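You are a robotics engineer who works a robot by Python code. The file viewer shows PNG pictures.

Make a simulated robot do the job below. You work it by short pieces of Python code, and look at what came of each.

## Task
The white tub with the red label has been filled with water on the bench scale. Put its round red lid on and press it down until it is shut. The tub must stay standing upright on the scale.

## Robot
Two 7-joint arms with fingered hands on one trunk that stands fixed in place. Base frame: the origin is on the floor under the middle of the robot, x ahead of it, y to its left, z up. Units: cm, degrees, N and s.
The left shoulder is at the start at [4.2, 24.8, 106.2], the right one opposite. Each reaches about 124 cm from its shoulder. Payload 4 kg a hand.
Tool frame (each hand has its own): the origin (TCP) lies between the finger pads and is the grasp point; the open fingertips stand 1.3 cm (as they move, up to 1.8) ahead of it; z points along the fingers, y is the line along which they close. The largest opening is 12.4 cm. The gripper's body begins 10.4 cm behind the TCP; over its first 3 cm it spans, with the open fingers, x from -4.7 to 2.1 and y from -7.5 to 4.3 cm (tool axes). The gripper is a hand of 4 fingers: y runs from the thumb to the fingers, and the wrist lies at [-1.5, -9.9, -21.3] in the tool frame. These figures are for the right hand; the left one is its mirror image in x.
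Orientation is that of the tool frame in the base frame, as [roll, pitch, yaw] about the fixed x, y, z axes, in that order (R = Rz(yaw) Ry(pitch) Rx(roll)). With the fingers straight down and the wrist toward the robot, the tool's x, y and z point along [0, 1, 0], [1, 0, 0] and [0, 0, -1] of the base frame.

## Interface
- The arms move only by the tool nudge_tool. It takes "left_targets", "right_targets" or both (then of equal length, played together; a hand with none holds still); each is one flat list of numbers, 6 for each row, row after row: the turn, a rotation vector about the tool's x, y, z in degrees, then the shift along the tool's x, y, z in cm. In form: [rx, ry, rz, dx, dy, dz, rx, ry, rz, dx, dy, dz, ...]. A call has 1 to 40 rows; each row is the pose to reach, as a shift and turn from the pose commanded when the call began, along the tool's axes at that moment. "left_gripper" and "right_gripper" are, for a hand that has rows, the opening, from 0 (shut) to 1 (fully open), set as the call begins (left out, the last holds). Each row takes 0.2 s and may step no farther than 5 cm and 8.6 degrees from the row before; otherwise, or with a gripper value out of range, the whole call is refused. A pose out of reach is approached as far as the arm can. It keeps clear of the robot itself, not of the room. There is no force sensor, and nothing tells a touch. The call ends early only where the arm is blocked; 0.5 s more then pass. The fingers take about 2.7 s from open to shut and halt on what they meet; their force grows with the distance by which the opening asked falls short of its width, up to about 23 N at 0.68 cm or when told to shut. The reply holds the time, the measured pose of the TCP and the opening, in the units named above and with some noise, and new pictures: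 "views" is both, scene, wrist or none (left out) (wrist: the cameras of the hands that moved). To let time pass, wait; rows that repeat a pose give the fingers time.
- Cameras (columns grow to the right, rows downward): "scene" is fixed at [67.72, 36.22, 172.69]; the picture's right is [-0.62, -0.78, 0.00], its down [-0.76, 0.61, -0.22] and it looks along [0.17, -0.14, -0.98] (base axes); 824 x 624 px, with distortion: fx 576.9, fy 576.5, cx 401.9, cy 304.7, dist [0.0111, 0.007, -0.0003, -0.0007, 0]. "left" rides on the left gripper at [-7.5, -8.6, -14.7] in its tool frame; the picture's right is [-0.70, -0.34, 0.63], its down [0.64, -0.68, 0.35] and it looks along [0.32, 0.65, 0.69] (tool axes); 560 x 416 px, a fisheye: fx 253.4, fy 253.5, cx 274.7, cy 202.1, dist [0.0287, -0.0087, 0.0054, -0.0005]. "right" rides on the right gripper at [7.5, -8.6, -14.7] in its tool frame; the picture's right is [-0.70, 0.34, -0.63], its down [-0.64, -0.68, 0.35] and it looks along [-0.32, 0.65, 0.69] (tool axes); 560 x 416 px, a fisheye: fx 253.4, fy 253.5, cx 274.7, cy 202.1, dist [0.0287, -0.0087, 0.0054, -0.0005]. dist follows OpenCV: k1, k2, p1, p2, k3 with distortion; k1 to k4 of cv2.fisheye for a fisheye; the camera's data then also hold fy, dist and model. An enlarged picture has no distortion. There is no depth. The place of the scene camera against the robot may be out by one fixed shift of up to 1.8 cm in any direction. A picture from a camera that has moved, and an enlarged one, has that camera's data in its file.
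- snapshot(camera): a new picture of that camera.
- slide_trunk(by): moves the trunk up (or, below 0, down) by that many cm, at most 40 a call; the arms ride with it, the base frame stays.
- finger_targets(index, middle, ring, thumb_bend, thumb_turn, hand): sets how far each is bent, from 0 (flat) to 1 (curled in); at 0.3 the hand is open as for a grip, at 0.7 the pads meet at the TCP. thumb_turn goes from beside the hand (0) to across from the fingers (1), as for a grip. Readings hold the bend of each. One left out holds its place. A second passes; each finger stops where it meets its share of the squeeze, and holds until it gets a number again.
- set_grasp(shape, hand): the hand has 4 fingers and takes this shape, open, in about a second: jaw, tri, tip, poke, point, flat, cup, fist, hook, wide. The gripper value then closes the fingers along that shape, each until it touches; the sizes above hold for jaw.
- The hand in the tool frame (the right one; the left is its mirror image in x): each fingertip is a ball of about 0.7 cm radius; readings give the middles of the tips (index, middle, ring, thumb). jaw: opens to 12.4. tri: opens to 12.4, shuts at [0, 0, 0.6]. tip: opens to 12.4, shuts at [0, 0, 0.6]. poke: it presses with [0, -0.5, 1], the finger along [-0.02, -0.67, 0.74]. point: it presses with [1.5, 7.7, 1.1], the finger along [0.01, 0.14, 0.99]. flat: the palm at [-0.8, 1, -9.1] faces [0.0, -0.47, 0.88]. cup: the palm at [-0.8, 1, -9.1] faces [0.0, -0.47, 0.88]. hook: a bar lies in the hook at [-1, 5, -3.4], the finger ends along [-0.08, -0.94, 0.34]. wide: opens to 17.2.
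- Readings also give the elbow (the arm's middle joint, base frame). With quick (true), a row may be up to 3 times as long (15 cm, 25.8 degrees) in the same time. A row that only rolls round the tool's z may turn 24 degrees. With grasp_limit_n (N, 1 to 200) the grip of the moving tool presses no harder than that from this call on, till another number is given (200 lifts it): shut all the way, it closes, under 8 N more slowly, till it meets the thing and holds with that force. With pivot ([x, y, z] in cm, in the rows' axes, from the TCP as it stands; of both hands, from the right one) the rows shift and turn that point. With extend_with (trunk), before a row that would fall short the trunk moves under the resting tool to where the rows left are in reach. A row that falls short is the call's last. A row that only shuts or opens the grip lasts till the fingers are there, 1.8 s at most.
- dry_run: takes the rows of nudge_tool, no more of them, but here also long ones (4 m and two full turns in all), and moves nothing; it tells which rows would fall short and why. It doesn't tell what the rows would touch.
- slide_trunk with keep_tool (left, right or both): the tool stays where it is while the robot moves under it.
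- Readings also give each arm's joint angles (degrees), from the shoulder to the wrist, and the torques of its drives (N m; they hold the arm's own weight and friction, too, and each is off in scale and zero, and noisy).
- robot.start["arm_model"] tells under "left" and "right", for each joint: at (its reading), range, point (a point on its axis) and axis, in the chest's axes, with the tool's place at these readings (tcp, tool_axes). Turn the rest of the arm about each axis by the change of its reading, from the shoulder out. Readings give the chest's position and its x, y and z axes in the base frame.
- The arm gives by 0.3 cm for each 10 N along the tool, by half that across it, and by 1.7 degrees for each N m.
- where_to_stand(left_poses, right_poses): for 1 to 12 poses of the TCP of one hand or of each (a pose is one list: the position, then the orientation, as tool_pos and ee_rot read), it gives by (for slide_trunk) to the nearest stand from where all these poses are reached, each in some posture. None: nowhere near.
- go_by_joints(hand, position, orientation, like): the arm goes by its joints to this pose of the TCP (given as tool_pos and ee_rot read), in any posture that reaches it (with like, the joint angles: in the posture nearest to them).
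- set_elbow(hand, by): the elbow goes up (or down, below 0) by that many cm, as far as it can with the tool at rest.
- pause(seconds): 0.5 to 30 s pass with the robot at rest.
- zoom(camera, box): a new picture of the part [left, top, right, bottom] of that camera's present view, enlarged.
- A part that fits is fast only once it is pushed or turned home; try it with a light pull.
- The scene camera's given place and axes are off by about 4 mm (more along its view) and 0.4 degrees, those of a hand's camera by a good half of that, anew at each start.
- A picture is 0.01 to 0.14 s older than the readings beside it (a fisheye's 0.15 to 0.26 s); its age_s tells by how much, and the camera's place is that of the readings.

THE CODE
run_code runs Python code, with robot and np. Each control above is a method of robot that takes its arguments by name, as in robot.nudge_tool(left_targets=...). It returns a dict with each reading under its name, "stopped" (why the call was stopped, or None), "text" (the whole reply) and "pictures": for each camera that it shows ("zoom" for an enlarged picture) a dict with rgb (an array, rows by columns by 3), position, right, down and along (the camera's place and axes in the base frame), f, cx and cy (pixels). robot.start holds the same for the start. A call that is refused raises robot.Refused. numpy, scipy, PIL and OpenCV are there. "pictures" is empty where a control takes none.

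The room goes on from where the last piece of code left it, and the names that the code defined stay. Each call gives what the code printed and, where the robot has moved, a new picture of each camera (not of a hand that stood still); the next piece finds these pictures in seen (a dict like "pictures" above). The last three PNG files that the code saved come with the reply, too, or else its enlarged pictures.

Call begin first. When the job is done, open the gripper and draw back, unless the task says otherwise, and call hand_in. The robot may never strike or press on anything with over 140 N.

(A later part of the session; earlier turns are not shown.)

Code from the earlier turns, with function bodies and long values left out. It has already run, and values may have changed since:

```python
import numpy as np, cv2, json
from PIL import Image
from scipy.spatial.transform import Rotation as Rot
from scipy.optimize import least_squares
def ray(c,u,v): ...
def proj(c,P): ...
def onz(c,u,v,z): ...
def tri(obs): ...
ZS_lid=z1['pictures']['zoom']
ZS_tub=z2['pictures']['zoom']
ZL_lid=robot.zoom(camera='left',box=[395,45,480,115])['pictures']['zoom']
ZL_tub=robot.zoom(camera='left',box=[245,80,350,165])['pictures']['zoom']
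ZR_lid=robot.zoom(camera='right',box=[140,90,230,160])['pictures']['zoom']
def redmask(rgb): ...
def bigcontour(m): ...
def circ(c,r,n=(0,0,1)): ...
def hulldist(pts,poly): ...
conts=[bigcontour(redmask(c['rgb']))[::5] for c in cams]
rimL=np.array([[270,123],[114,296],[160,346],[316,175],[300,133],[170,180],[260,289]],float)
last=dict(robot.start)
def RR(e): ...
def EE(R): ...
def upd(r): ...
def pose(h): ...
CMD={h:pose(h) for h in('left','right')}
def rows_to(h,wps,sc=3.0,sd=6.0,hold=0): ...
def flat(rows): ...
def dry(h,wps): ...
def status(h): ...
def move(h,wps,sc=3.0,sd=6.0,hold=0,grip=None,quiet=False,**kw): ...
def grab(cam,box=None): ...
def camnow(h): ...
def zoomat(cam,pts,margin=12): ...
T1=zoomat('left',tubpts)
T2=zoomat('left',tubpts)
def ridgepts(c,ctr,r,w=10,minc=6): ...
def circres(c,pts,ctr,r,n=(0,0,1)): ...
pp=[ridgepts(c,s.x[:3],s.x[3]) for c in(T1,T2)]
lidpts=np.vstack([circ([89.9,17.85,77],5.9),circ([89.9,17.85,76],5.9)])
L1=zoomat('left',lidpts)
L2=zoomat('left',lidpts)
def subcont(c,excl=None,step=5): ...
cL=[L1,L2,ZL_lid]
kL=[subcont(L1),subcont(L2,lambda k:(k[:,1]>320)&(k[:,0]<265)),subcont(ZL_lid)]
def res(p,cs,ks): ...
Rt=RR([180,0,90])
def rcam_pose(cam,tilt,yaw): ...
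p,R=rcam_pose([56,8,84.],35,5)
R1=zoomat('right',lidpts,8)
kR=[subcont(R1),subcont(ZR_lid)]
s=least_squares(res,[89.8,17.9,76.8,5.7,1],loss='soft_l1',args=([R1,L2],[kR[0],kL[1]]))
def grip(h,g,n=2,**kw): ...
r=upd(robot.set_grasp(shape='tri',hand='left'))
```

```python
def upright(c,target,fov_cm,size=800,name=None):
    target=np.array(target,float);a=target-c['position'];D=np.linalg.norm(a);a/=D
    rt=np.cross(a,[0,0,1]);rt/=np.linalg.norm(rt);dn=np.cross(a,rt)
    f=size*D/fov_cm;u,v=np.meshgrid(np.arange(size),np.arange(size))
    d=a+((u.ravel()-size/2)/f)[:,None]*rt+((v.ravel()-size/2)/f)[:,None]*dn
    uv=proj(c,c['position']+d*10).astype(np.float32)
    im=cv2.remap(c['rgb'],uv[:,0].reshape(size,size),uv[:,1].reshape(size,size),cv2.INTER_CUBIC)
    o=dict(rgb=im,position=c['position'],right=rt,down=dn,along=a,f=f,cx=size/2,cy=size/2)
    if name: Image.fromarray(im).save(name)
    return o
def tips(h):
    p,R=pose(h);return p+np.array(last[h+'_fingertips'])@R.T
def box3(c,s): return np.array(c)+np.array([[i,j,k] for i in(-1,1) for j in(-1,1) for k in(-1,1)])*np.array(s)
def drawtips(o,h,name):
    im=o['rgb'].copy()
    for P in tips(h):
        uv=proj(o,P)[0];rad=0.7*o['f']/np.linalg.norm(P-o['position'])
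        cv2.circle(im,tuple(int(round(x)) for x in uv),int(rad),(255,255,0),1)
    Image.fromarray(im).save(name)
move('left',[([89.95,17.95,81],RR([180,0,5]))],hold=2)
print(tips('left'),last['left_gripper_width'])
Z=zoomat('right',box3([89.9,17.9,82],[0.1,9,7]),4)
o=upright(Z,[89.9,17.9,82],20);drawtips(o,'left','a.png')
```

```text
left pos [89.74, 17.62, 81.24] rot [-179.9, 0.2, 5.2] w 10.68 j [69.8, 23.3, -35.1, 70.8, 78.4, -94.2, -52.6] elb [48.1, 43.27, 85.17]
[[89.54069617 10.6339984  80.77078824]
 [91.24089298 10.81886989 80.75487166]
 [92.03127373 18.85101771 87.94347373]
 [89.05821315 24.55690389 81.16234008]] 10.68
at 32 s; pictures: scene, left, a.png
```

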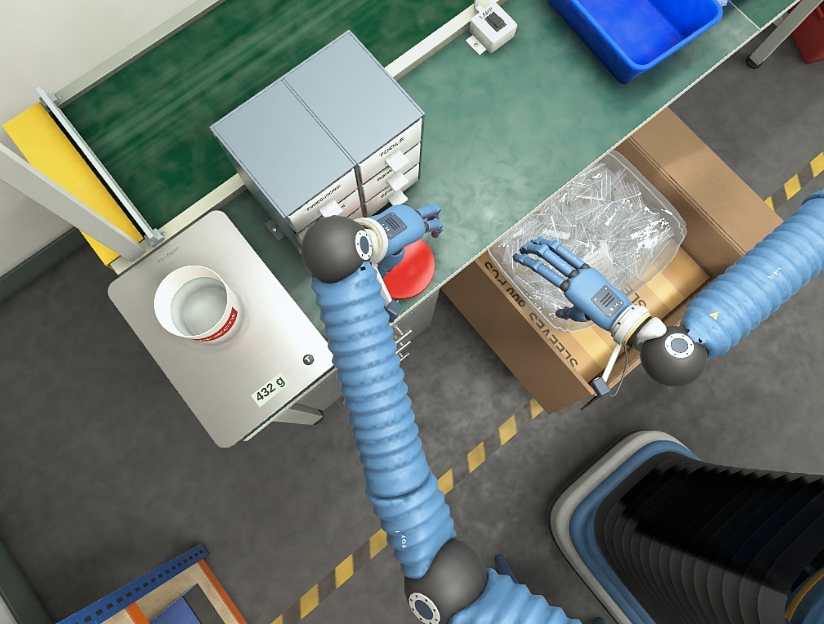

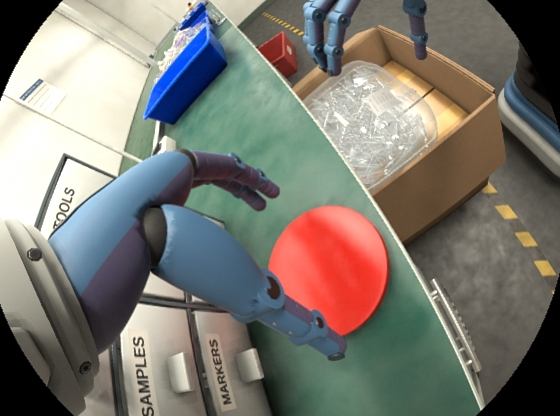

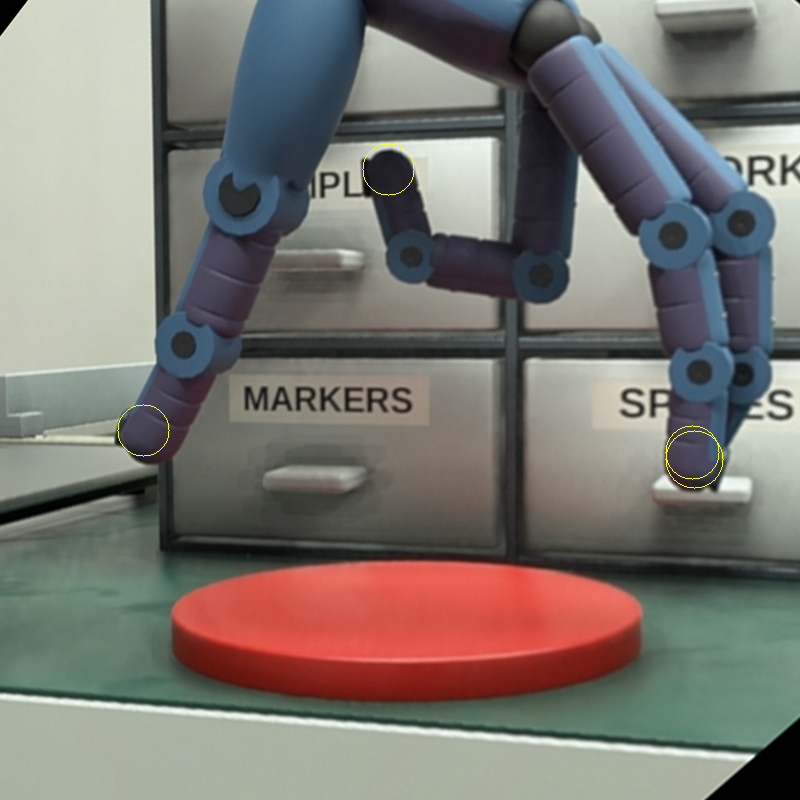

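```python
def go(h,p,R,**kw):
    CMD[h]=pose(h);return move(h,[(p,R)],**kw)
r=upd(robot.finger_targets(index=0.26,middle=0.26,hand='left'));print(r['left_tool_pos'],r['left_bend'],r['left_fingertips'],r['left_gripper_width'])
Rg=RR([180,0,5])
go('left',[89.75,18.4,78.4],Rg,sc=1.0,hold=2)
print(tips('left'))
Z=zoomat('right',box3([89.9,17.9,78.5],[0.1,9,4.5]),4)
o=upright(Z,[89.9,17.9,78.5],18,900);drawtips(o,'left','a.png')
Zl=zoomat('left',np.vstack([lidpts,tips('left')[[0,1,3]]]),20);drawtips(Zl,'left','b.png')
```

```text
[89.75, 17.63, 81.25] [0.26, 0.26, 0.95, 0.32, 0.98] [[-0.83, 7.73, 0.32], [0.87, 7.71, 0.52], [2.37, -1.03, -6.71], [-0.05, -6.97, 0.09]] 13.1
left pos [89.93, 18.52, 78.41] rot [179.8, -0.1, 5.1] w 13.1 j [67.9, 23.7, -35.0, 70.4, 78.0, -92.6, -54.6] elb [47.45, 43.86, 83.66]
[[89.79104458 10.74580019 78.11553651]
 [91.4829438  10.91617664 77.91843528]
 [92.18531259 19.77888426 85.12048996]
 [89.26083523 25.45762405 78.29558362]]
at 36 s; pictures: scene, left, a.png, b.png
```

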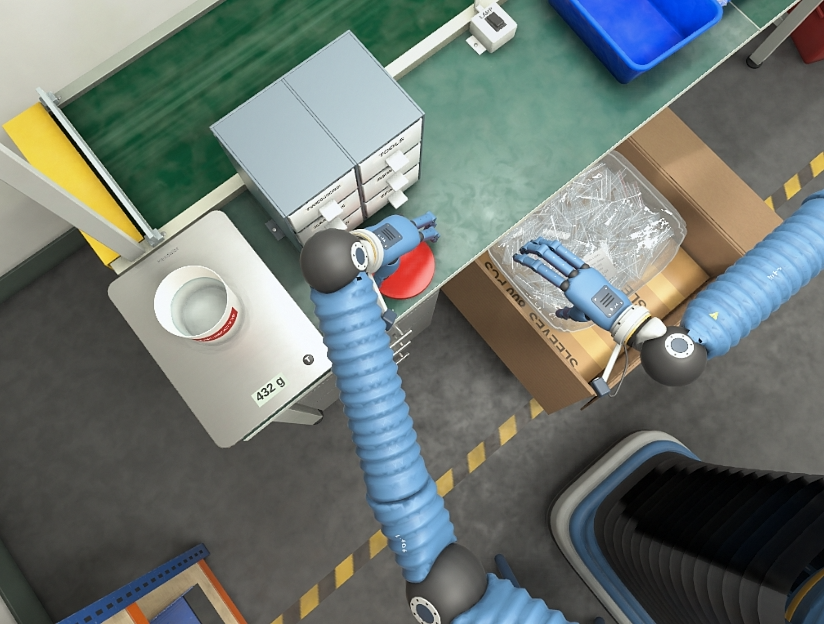

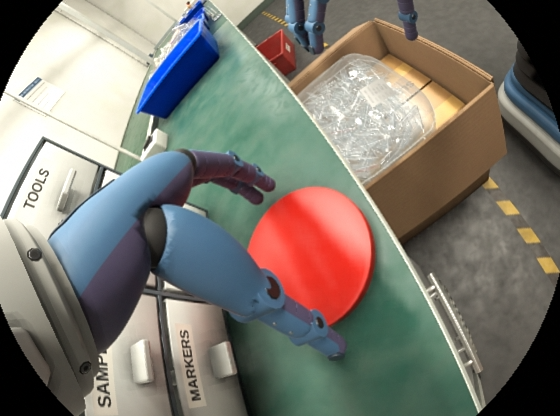

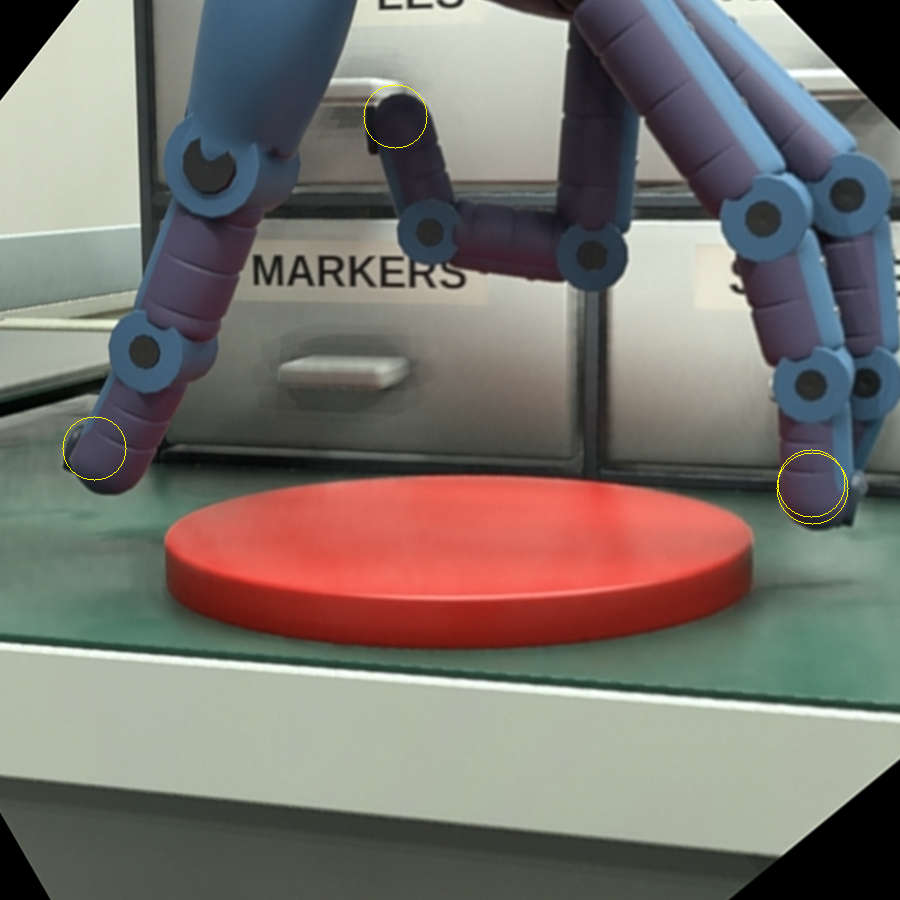

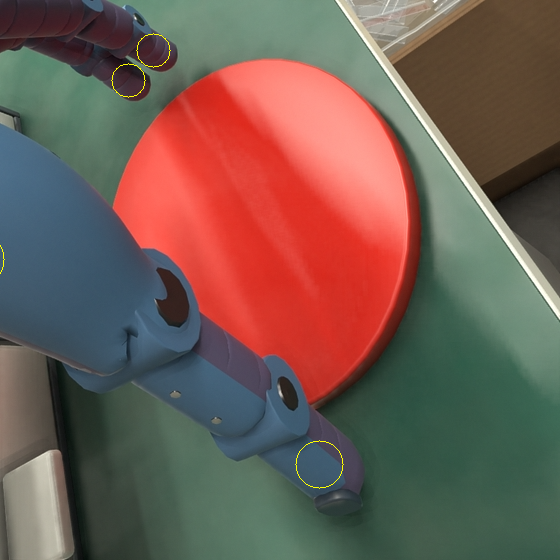

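```python
print('thumb',tri([(o,110,461),(Zl,333,476)]))
print('index',tri([(o,812,494),(Zl,157,53)]))
print('mid',tri([(o,813,490),(Zl,131,82)]))
kl=subcont(Zl,lambda k:((k[:,1]>200)&(k[:,0]<320))|(k[:,1]>400))
m=redmask(Zl['rgb']);print(len(kl))
ko=subcont(o)
s=least_squares(res,[89.8,17.9,76.8,5.7,1],loss='soft_l1',args=([o,Zl],[ko,kl]));print(s.x,np.std(s.fun),np.median(abs(s.fun)))
im=Zl['rgb'].copy()
for k in kl: cv2.circle(im,tuple(int(x) for x in k),1,(0,255,0),-1)
for k in proj(Zl,circ(s.x[:3],s.x[3])): cv2.circle(im,tuple(int(x) for x in k),1,(0,0,255),-1)
Image.fromarray(im).save('b.png')
```

```text
thumb (array([89.41317216, 25.49000251, 77.89384753]), [np.float64(0.296225548419616), np.float64(0.2962255484196194)])
index (array([89.79148294, 10.78160002, 77.95912647]), [np.float64(0.058002682978879186), np.float64(0.05800268297887973)])
mid (array([91.51112771, 10.89444231, 77.7420433 ]), [np.float64(0.033429060650846575), np.float64(0.03342906065085362)])
122
[90.07503067 17.96554141 76.91417714  6.02593722  0.89854567] 4.536358914180944 1.991066167423722
at 36 s; pictures: b.png
```

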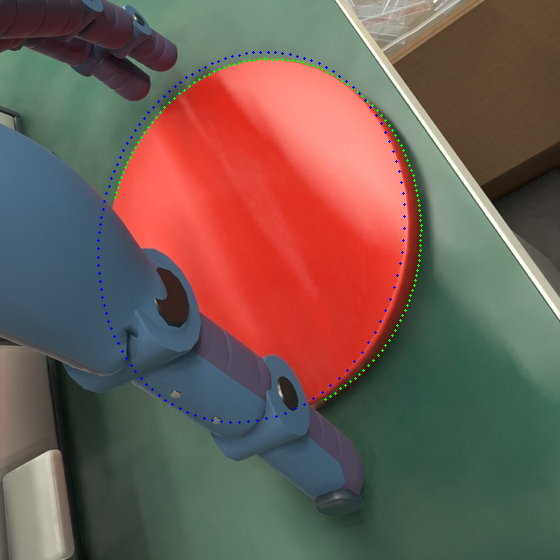

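```python
def adj(c,e):
    d=dict(c);B=np.stack([c['right'],c['down'],c['along']],1)
    d['position']=c['position']+B@e[:3];B2=B@Rot.from_rotvec(np.radians(e[3:6])).as_matrix()
    d['right'],d['down'],d['along']=B2.T;return d
rimSp=ridgepts(ZS_tub,[102.28,48.7,89],5.43,w=6);print(len(rimSp))
OBS=[('lid','left',L1,kL[0]),('lid','left',L2,kL[1]),('lid','left',ZL_lid,kL[2]),('lid','left',Zl,kl),('lid','right',R1,kR[0]),('lid','right',ZR_lid,kR[1]),('lid','right',o,ko),('lid','scene',ZS_lid,conts[0]),
 ('tub','left',T1,pp[0]),('tub','left',T2,pp[1]),('tub','left',ZL_tub,np.repeat(rimL,3,0)),('tub','scene',ZS_tub,rimSp)]
# o is a rectified view: use the raw zoom instead
OBS[6]=('lid','right',Z,subcont(Z))
CI={'left':9,'right':15,'scene':21}
def bres(p,OBS,full=False):
    out=[]
    for i,(kind,cam,c,k) in enumerate(OBS):
        e=p[CI[cam]:CI[cam]+6]+p[27+6*i:33+6*i]*(cam!='scene');d=adj(c,e)
        k=k[::max(1,len(k)//50)]
        if kind=='lid':
            P=np.vstack([circ(p[:3],p[3]),circ(p[:3]-[0,0,p[4]],p[3])]);r_=hulldist(k,proj(d,P))+0.5
        else: r_=circres(d,k,p[5:8],p[8])
        out.append(r_/1.5)
    if full: return out
    out+=[p[9:21]/np.array([.18,.18,.25,.2,.2,.2]*2),p[21:27]/np.array([1,1,1,.35,.35,.35]),p[27:]/np.tile([.04,.04,.04,.07,.07,.07],len(OBS))]
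    return np.concatenate(out)
p0=np.r_[89.85,17.9,76.95,5.85,.95,102.7,47.47,87.8,5.5,np.zeros(18+6*len(OBS))]
B=least_squares(bres,p0,args=(OBS,),loss='soft_l1',max_nfev=30)
np.set_printoptions(precision=2,suppress=True)
print('lid',B.x[:5],'tub',B.x[5:9]);print(B.x[9:27].reshape(3,6));print([round(float(np.median(abs(x)))*1.5,2) for x in bres(B.x,OBS,True)])
print(np.sqrt(np.diag(np.linalg.inv(B.jac.T@B.jac)))[:27])
CAL={k:B.x[i:i+6] for k,i in CI.items()}
```

```text
103
lid [89.98 17.84 76.76  5.91  0.92] tub [102.26  47.44  88.53   5.35]
[[-0.17 -0.06  0.12 -0.13  0.28  0.12]
 [ 0.08  0.02 -0.32 -0.29 -0.22  0.16]
 [ 0.64 -0.61  1.29 -0.05  0.07  0.29]]
[0.44, 0.35, 0.41, 0.36, 0.36, 0.27, 0.39, 0.37, 0.19, 0.24, 0.49, 0.22]
[0.11 0.1  0.13 0.02 0.03 0.14 0.14 0.17 0.02 0.13 0.1  0.11 0.13 0.12
 0.13 0.15 0.14 0.13 0.2  0.19 0.12 0.36 0.43 0.25 0.25 0.22 0.22]
at 36 s; pictures: none, as the robot has not moved
```

```python
def side(target,fov,name='a.png',s=(0.1,9,4.5),size=900):
    Z=zoomat('right',box3(target,s),4);o=upright(adj(Z,CAL['right']),target,fov,size,name);return Z,o
go('left',[89.9,18.15,77.35],Rg,sc=0.4,hold=2)
print(tips('left'),last['left_joint torques'],last['left_bend'])
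Z,o=side([89.9,17.9,77.5],17)
```

```text
left pos [89.84, 18.28, 77.25] rot [-179.9, -0.4, 4.6] w 13.1 j [67.5, 23.5, -35.4, 70.3, 77.6, -92.1, -55.4] elb [46.97, 43.59, 83.68]
[[89.63 10.51 76.91]
 [91.33 10.67 76.72]
 [92.07 19.48 83.98]
 [89.23 25.22 77.17]] [47.51, 6.3, 11.75, 10.71, 0.75, 0.24, 0.14] [0.26, 0.26, 0.95, 0.32, 0.98]
at 37 s; pictures: scene, left, a.png
```

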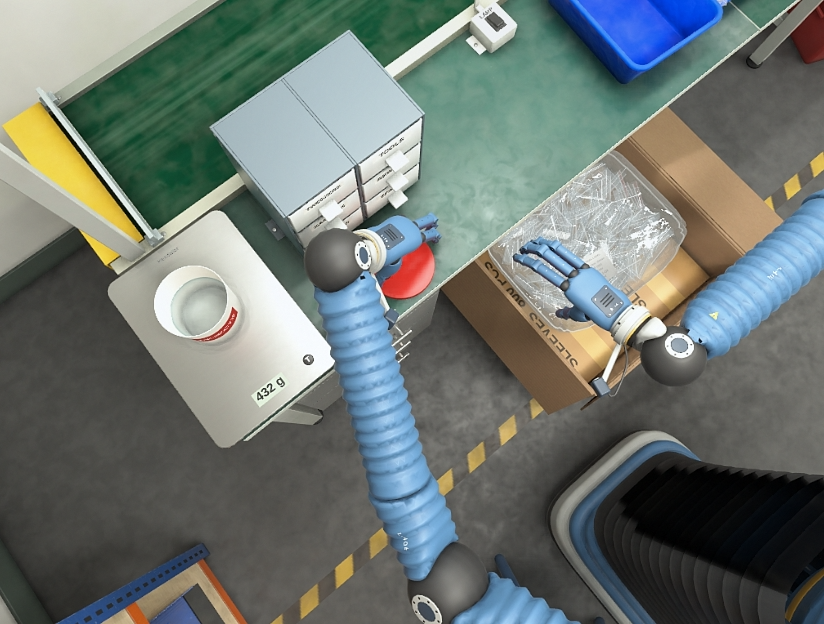

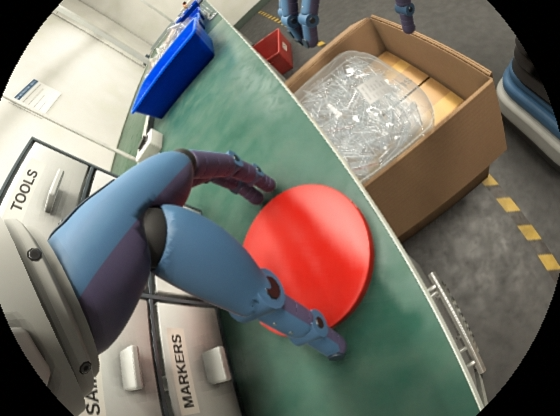

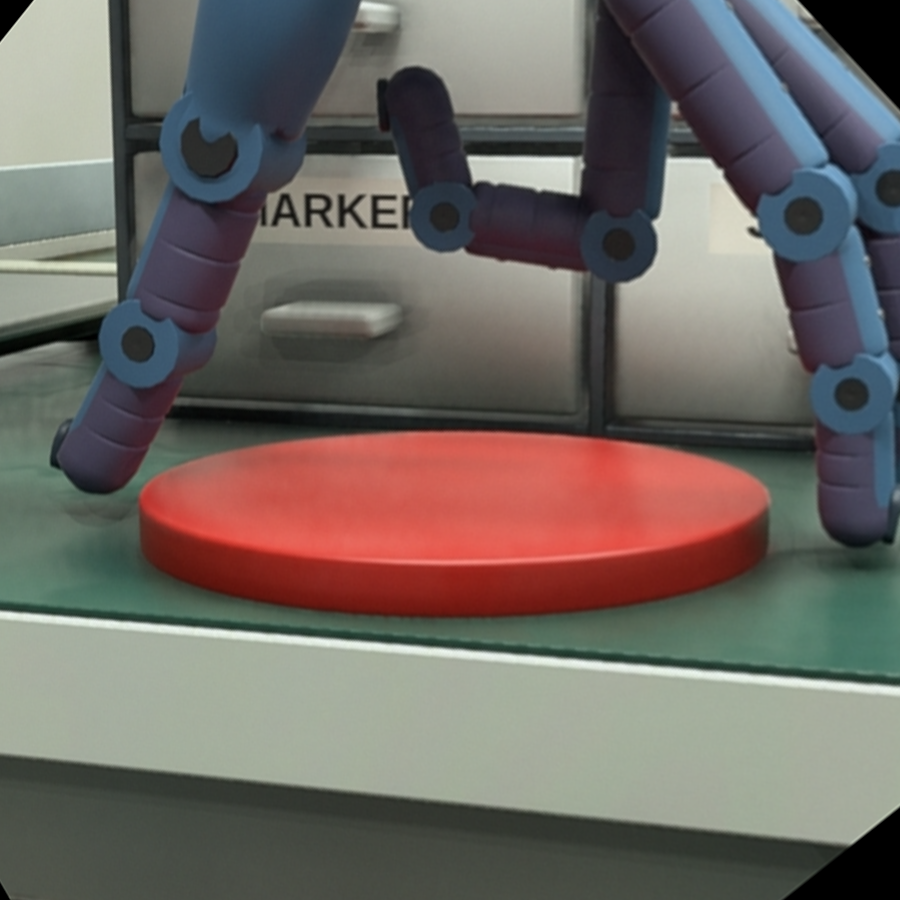

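```python
def onx(c,u,v,x):
    d=ray(c,u,v);return c['position']+d*(x-c['position'][0])/d[0]
print('thumb bottom',onx(o,103,493,89.3),'index bottom',onx(o,853,546,89.65))
print('thumb ctr',onx(o,104,456,89.3),'index ctr',onx(o,853,510,89.65))
print('lid front top/bottom',onx(o,455,562,84.3),onx(o,455,616,84.3))
print(proj(o,[[89.3,25.1,75.84],[89.65,10.5,75.84]]))
```

```text
thumb bottom [89.3  24.84 76.37] index bottom [89.65 10.35 76.21]
thumb ctr [89.3  24.8  77.12] index ctr [89.65 10.37 76.87]
lid front top/bottom [84.3  16.18 76.8 ] [84.3  16.18 75.91]
[[ 92.17 518.65]
 [843.56 565.63]]
at 37 s; pictures: none, as the robot has not moved
```

```python
Rg=RR([179.6,0,5])
go('left',[89.95,18.12,77.08],Rg,sc=0.2,hold=2)
print(last['left_joint torques'],last['left_bend'],last['left_fingertips'])
grip('left',1.0,3,grasp_limit_n=7)
Z,o=side([89.9,17.9,77.5],17,'a.png')
grip('left',0.0,10,grasp_limit_n=7)
status('left');print(last['left_joint torques'])
Z,o=side([89.9,17.9,77.5],17,'b.png')
```

```text
left pos [89.98, 18.23, 77.23] rot [179.5, -0.1, 5.1] w 13.1 j [67.4, 23.3, -35.1, 69.8, 77.8, -91.9, -55.2] elb [47.23, 43.41, 83.22]
[45.89, 5.36, 11.15, 9.65, 0.62, 0.21, 0.04] [0.26, 0.26, 0.95, 0.32, 0.98] [[-0.83, 7.73, 0.32], [0.89, 7.72, 0.52], [2.37, -1.03, -6.71], [-0.05, -6.97, 0.09]]
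1.0 None 12.06 [0.3, 0.33, 0.95, 0.3, 0.98] [[-0.86, 6.92, 0.43], [0.61, 6.35, 0.51], [2.37, -1.03, -6.71], [-0.05, -6.97, 0.09]]
0.0 None 10.04 [0.34, 0.34, 1.0, 0.42, 0.98] [[-0.94, 6.33, 0.51], [0.94, 6.24, 0.41], [2.41, -0.68, -7.96], [0.04, -6.53, 0.22]]
left pos [89.98, 18.09, 77.34] rot [180.0, -0.1, 5.2] w 10.04 j [67.5, 23.3, -35.3, 69.8, 77.6, -92.0, -55.0] elb [47.29, 43.39, 83.57]
[45.47, 6.79, 10.55, 9.06, 0.29, 0.0, 0.1]
at 41 s; pictures: scene, left, a.png, b.png
```

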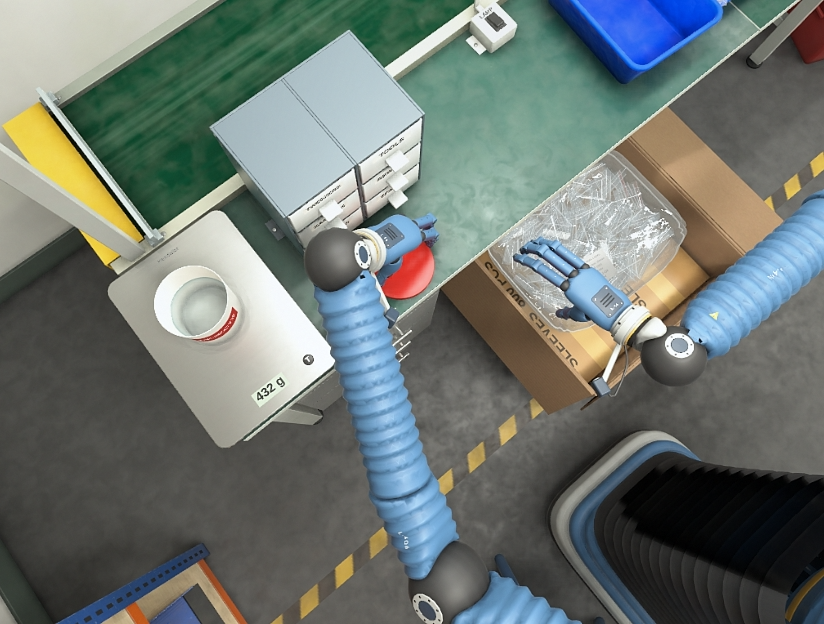

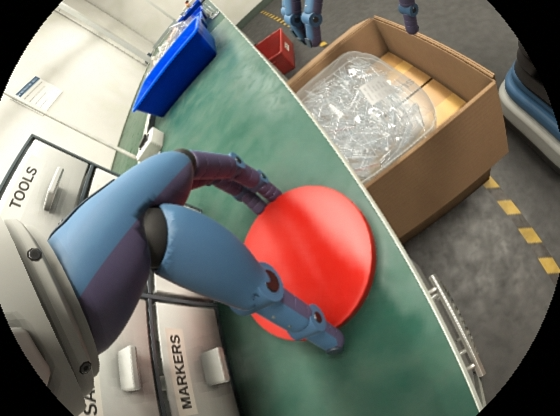

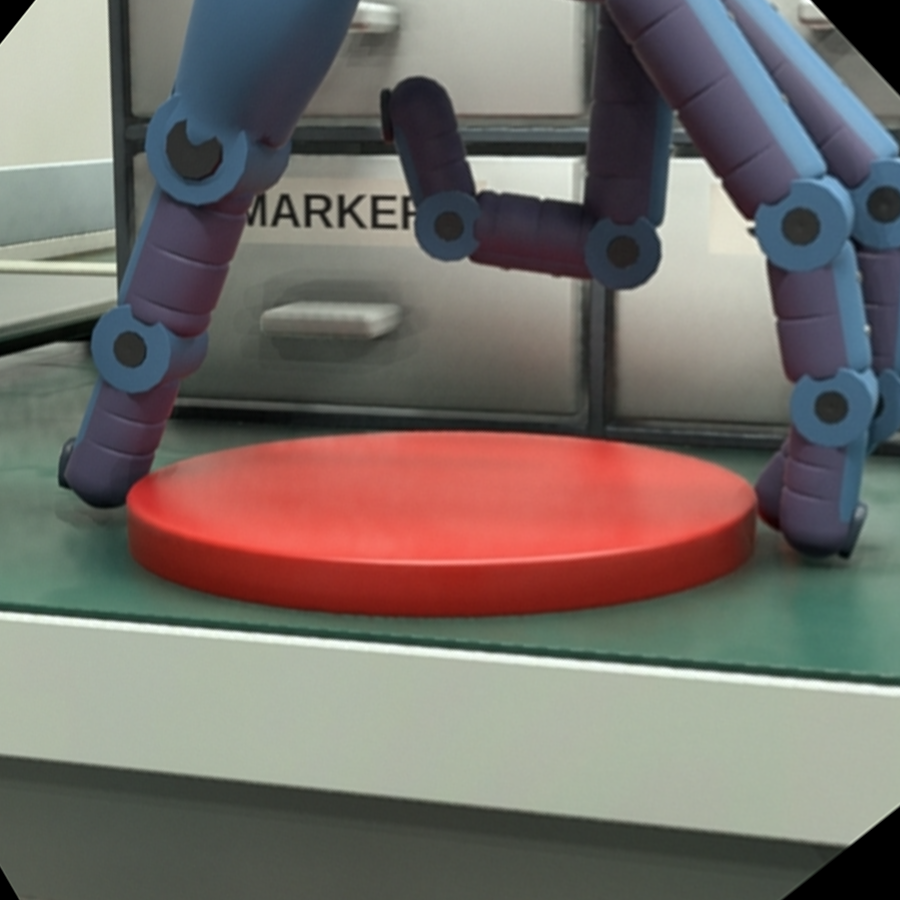

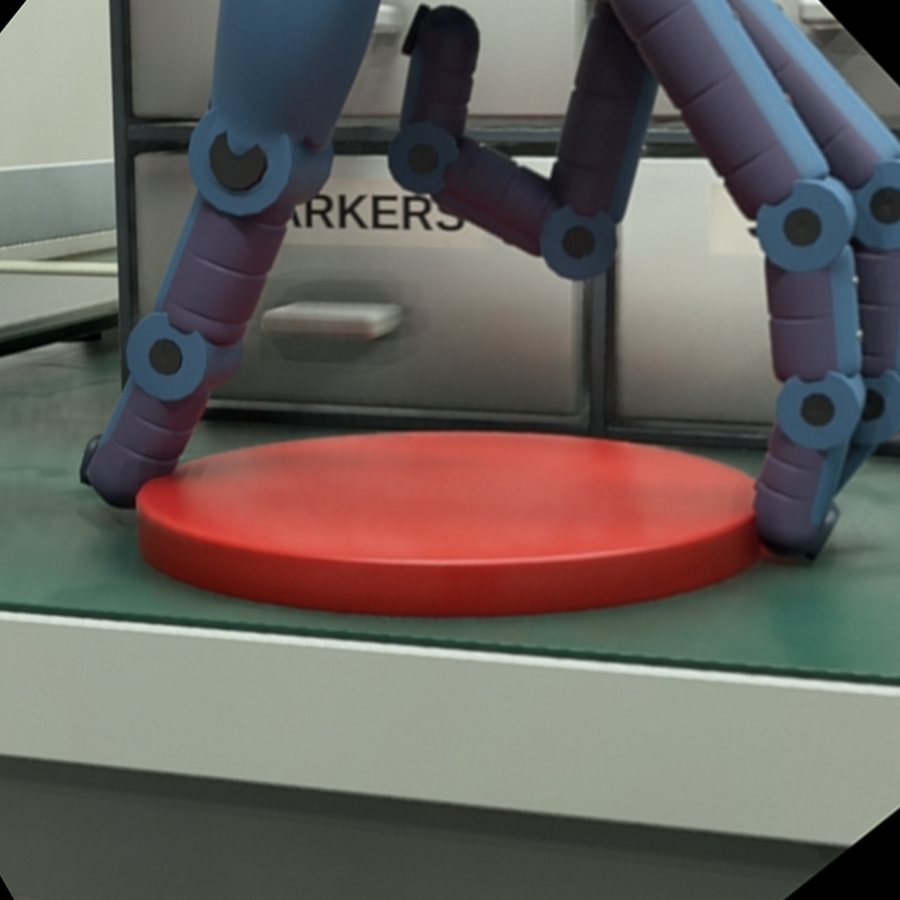

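```python
p,R=pose('left')
go('left',p+[0,0,1.2],R,sc=0.3,hold=2)
print(last['left_joint torques'],last['left_bend'],last['left_fingertips'])
Z,o=side([89.9,17.9,77.5],17,'a.png')
r=upd(robot.pause(seconds=3));print(last['left_bend'],last['left_fingertips'])
Z,o=side([89.9,17.9,77.5],17,'b.png')
```

```text
left pos [90.1, 18.13, 78.36] rot [179.7, -0.1, 5.1] w 10.03 j [68.1, 23.3, -35.0, 70.0, 77.9, -92.6, -54.5] elb [47.58, 43.68, 83.78]
[47.36, 6.52, 11.4, 10.55, 0.67, 0.18, 0.12] [0.34, 0.34, 1.0, 0.42, 0.98] [[-0.94, 6.33, 0.51], [0.91, 6.24, 0.46], [2.41, -0.68, -7.96], [0.08, -6.41, 0.32]]
[0.34, 0.34, 1.0, 0.32, 0.98] [[-0.94, 6.33, 0.51], [0.91, 6.27, 0.34], [2.41, -0.68, -7.96], [-0.01, -6.36, 0.26]]
at 46 s; pictures: scene, left, a.png, b.png
```

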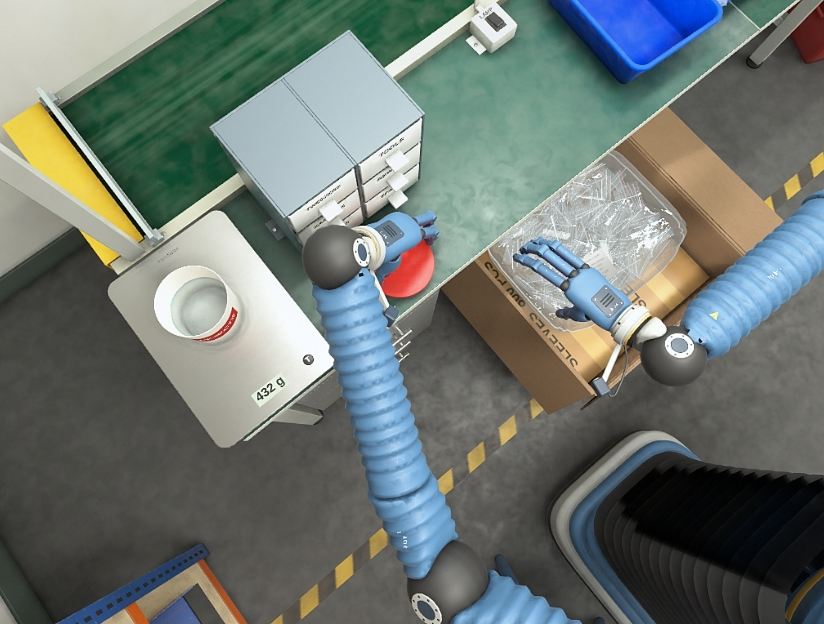

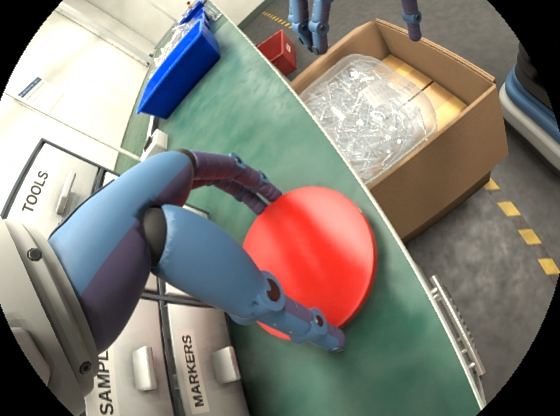

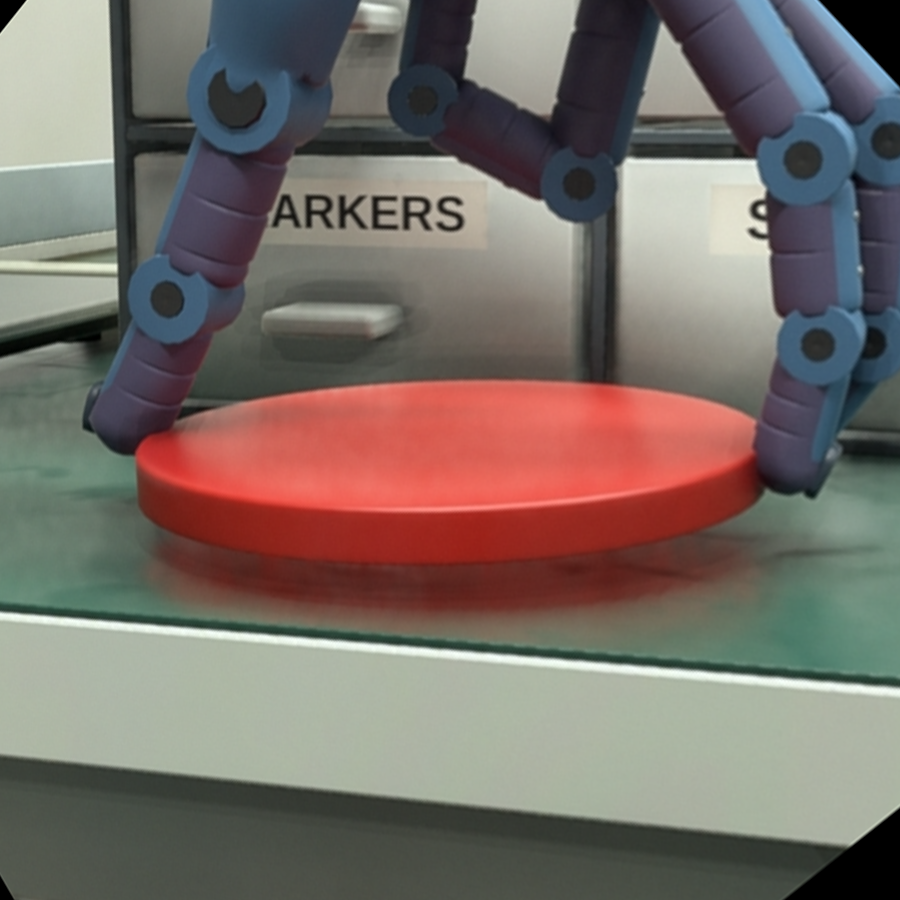

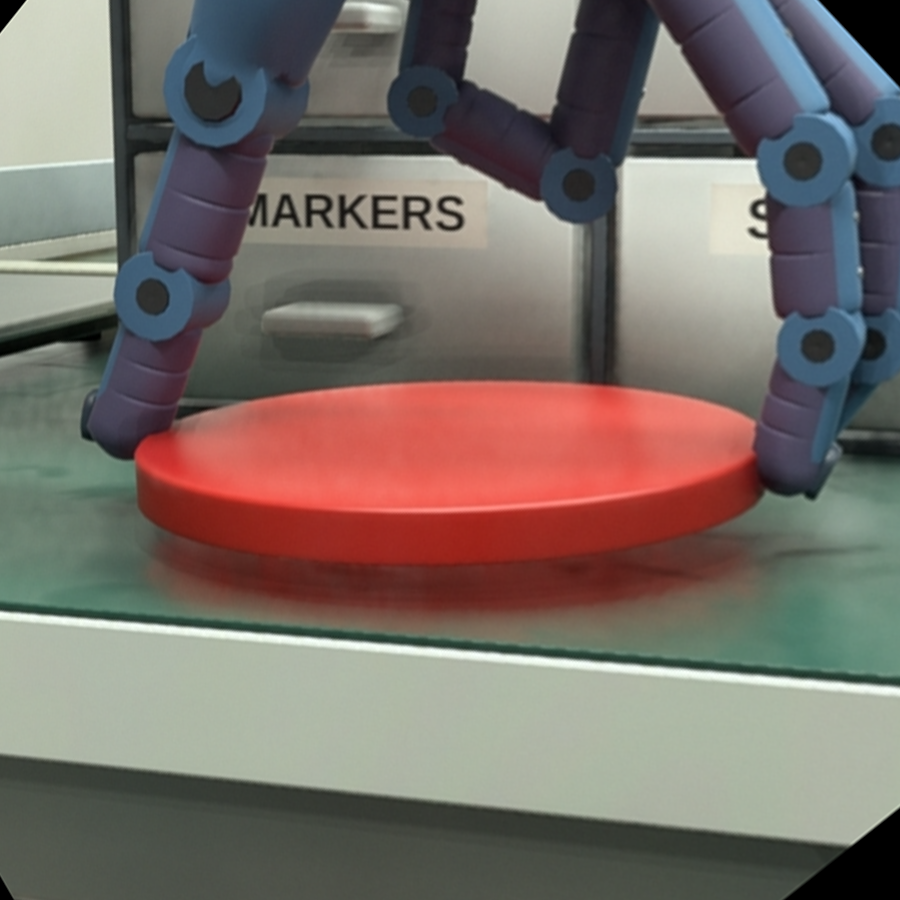

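```python
def lidfit(views,p0,r=5.91,h=0.92,show=False):
    def f(p):
        n=np.array([p[3],p[4],1.]);n/=np.linalg.norm(n)
        P=np.vstack([circ(p[:3],r,n),circ(p[:3]-n*h,r,n)])
        return np.concatenate([hulldist(k,proj(c,P))+0.5 for c,k in views])
    s=least_squares(f,p0,loss='cauchy',f_scale=1.5)
    print('lid ctr',s.x[:3],'tilt x,y deg',np.degrees(s.x[3:5]),'med',np.median(abs(s.fun)))
    return s.x
def lidcont(c,step=4):
    a=c['rgb'].astype(float)
    m=((a[...,0]>1.35*a[...,1])&(a[...,0]>1.55*a[...,2])&(a[...,0]>95)).astype(np.uint8)
    m=cv2.morphologyEx(m,cv2.MORPH_OPEN,np.ones((5,5),np.uint8))
    k=bigcontour(m);h=cv2.convexHull(k.astype(np.float32))[:,0,:].astype(float)
    return k[hulldist(k,h)>-1.2][::step]
for i in range(2):
    r=upd(robot.pause(seconds=4));print(last['left_bend'],last['left_fingertips'])
p,R=pose('left')
CMD['left']=(p,R)
move('left',[(p+[0,0,1.0],R),(p+[0,1.5,1.0],R),(p+[0,0,1.0],R)],sc=1.0,hold=2)
print(last['left_bend'],last['left_fingertips'])
Z,o=side([89.9,17.9,78.5],17,'a.png')
Zl=zoomat('left',lidpts+[0,0,2],20)
LF=lidfit([(adj(Z,CAL['right']),lidcont(Z)),(adj(Zl,CAL['left']),lidcont(Zl))],[90,17.9,78.8,0,0])
p,R=pose('left');print('in tool',R.T@(LF[:3]-p),R.T@np.array([LF[3],LF[4],1]))
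im=Zl['rgb'].copy()
for k in lidcont(Zl): cv2.circle(im,tuple(int(x) for x in k),1,(0,255,0),-1)
for k in proj(adj(Zl,CAL['left']),circ(LF[:3],5.91,[LF[3],LF[4],1])): cv2.circle(im,tuple(int(x) for x in k),1,(0,0,255),-1)
Image.fromarray(im).save('b.png')
```

```text
[0.34, 0.34, 1.0, 0.21, 0.98] [[-0.94, 6.33, 0.51], [0.91, 6.27, 0.34], [2.41, -0.68, -7.96], [-0.02, -6.43, 0.31]]
[0.34, 0.34, 1.0, 0.21, 0.98] [[-0.94, 6.33, 0.51], [0.91, 6.27, 0.34], [2.41, -0.68, -7.96], [-0.02, -6.43, 0.31]]
left pos [90.19, 18.06, 79.26] rot [179.8, 0.0, 5.1] w 11.04 j [68.8, 23.6, -35.6, 70.1, 78.5, -92.7, -54.0] elb [47.58, 43.57, 84.46]
[0.35, 0.35, 1.0, 0.33, 0.98] [[-0.86, 6.16, 0.49], [0.88, 6.21, 0.48], [2.41, -0.68, -7.96], [0.02, -6.54, 0.36]]
lid ctr [90.02 18.08 78.77] tilt x,y deg [-1.59  0.33] med 0.37251427273585186
in tool [-0.17 -0.04  0.49] [-0.03 -0.   -1.  ]
at 55 s; pictures: scene, left, a.png, b.png
```

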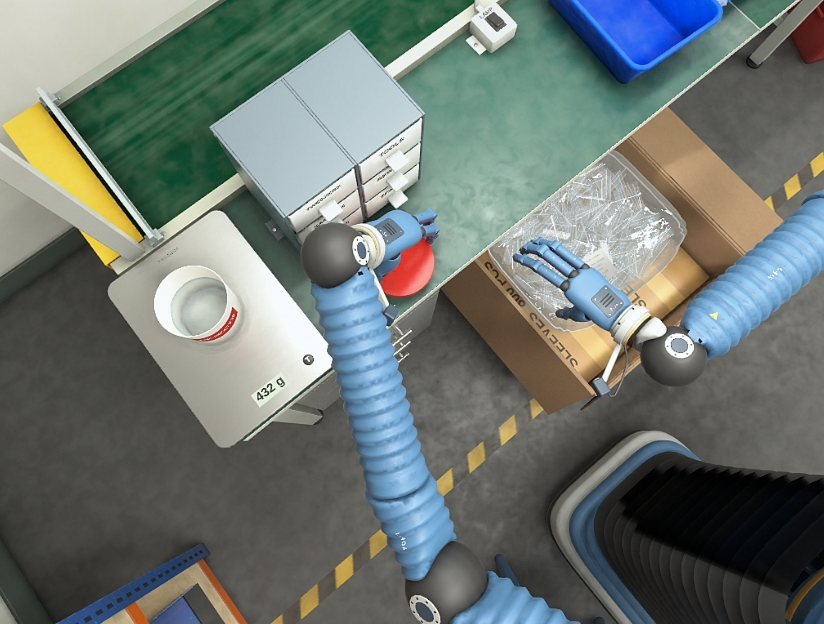

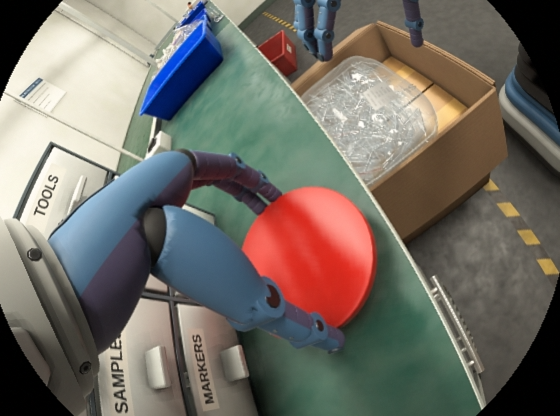

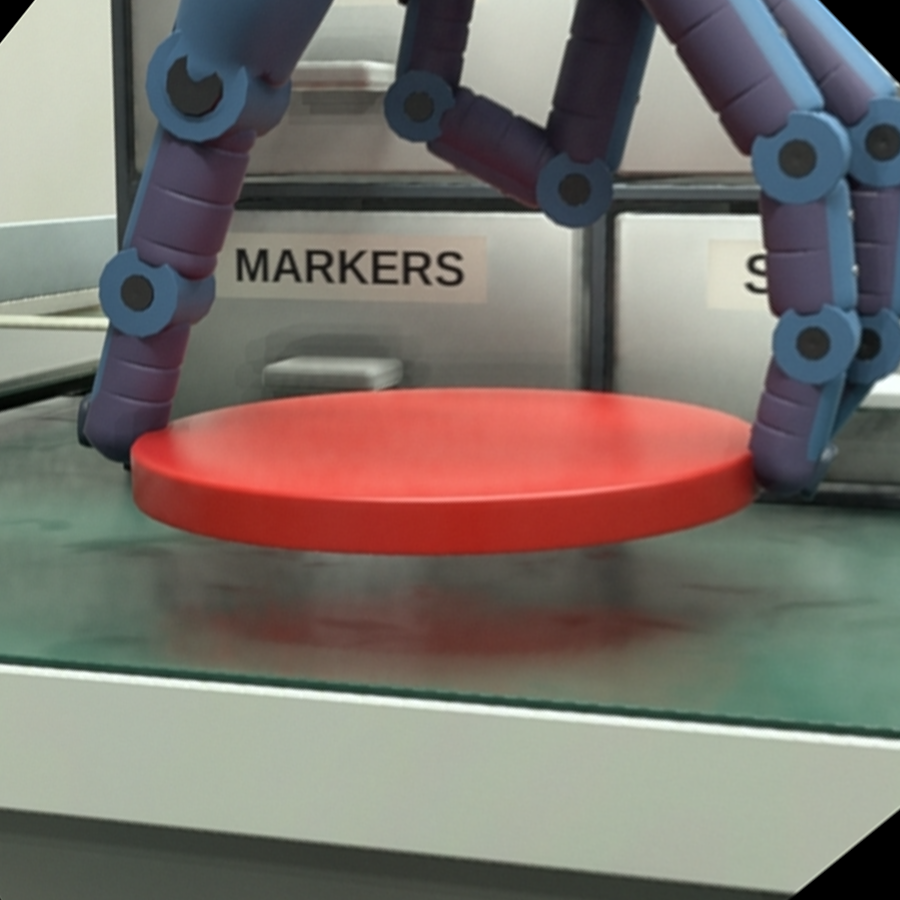

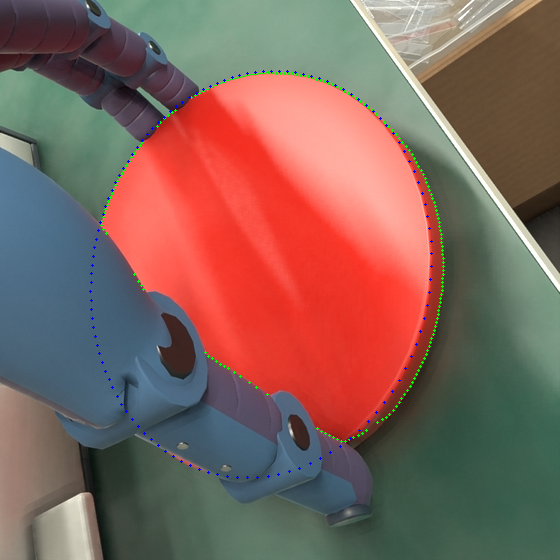

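```python
p,R=pose('left');CMD['left']=(p,R)
wps=[([89.3,18.1,82],RR([180,0,5])),([89.3,22,88],RR([180,0,8])),([89.5,34,92],RR([180,0,25])),([93,43,94.5],RR([180,0,45]))]
dry('left',wps+[([102.3,47.4,94.5],RR([180,0,50])),([102.3,47.4,87.5],RR([180,0,50]))])
move('left',wps,sc=1.3,sd=3,hold=1)
print(last['left_bend'],last['left_fingertips'])
for cam,t,y in(([66,28,91],48,15),([68,26,91],50,20),([70,25,92],50,25)):
    p,R=rcam_pose(cam,t,y)
    old=(last['right_tool_pos'],last['right_ee_rot']);last['right_tool_pos']=p;last['right_ee_rot']=EE(R)
    print(p,proj(camnow('right'),[[102.3,47.5,88],[102.3,47.5,95],[102.3,47.5,78]]));last['right_tool_pos'],last['right_ee_rot']=old
    CMD['right']=pose('right');dry('right',[(p,R)])
```

```text
every row is in reach
left fingertips at the last pose, as now bent (base frame): [[106.4, 42.8, 87.0], [107.5, 44.2, 87.0], [103.3, 49.7, 95.5], [97.2, 51.7, 87.2]]
left pos [92.86, 43.04, 94.46] rot [-179.9, 0.1, 44.8] w 10.95 j [76.3, 37.1, -28.6, 68.4, 70.6, -91.0, -29.8] elb [44.55, 54.75, 92.91]
[0.34, 0.35, 1.0, 0.21, 0.98] [[-0.86, 6.16, 0.49], [0.88, 6.21, 0.48], [2.41, -0.68, -7.96], [-0.07, -6.51, 0.34]]
[84.05 25.07 87.55] [[154.73 125.51]
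 [185.84  92.03]
 [115.14 174.5 ]]
every row is in reach
right fingertips at the last pose, as now bent (base frame): [[88.6, 27.1, 92.4], [89.1, 25.4, 92.4], [89.2, 23.7, 92.8], [79.7, 23.9, 82.4]]
[86.34 24.69 88.14] [[152.28 136.13]
 [183.66 102.06]
 [112.32 185.9 ]]
every row is in reach
right fingertips at the last pose, as now bent (base frame): [[90.6, 27.0, 93.2], [91.1, 25.4, 93.2], [91.4, 23.7, 93.6], [82.3, 23.2, 82.8]]
[88.39 25.3  89.14] [[154.99 148.37]
 [186.71 113.33]
 [114.94 198.79]]
every row is in reach
right fingertips at the last pose, as now bent (base frame): [[92.4, 28.0, 94.2], [93.1, 26.4, 94.2], [93.5, 24.8, 94.6], [84.5, 23.4, 83.8]]
at 61 s; pictures: scene, left
```

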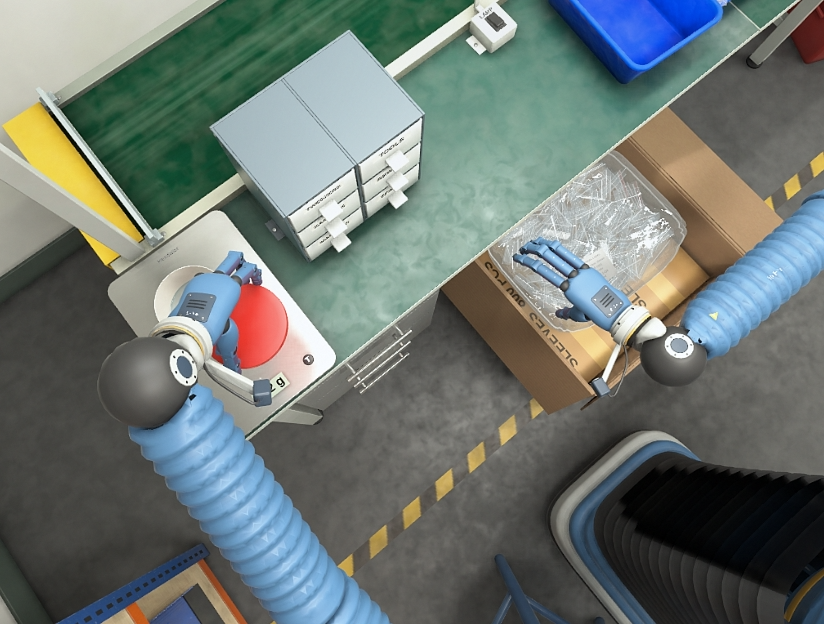

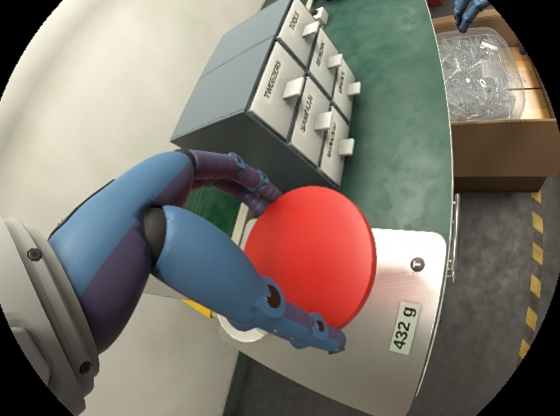

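```python
p,R=rcam_pose([67,26,92],50,20)
CMD['right']=pose('right')
move('right',[([73,6,89],rcam_pose([0,0,0],42,10)[1]),(p,R)],sc=2.5,hold=2)
Z,o=side([100,46,88],24,'a.png',s=(4,9,8))
Ztub=zoomat('right',circ([102.3,47.45,88.4],5.6),8)
Image.fromarray(Ztub['rgb']).save('b.png')
```

```text
right pos [85.37, 24.83, 89.18] rot [129.7, 0.0, 110.1] w 12.38 j [86.7, 12.0, -87.4, 95.7, -8.5, -63.2, 87.6] elb [54.53, -32.14, 95.29]
at 65 s; pictures: scene, right, a.png, b.png
```

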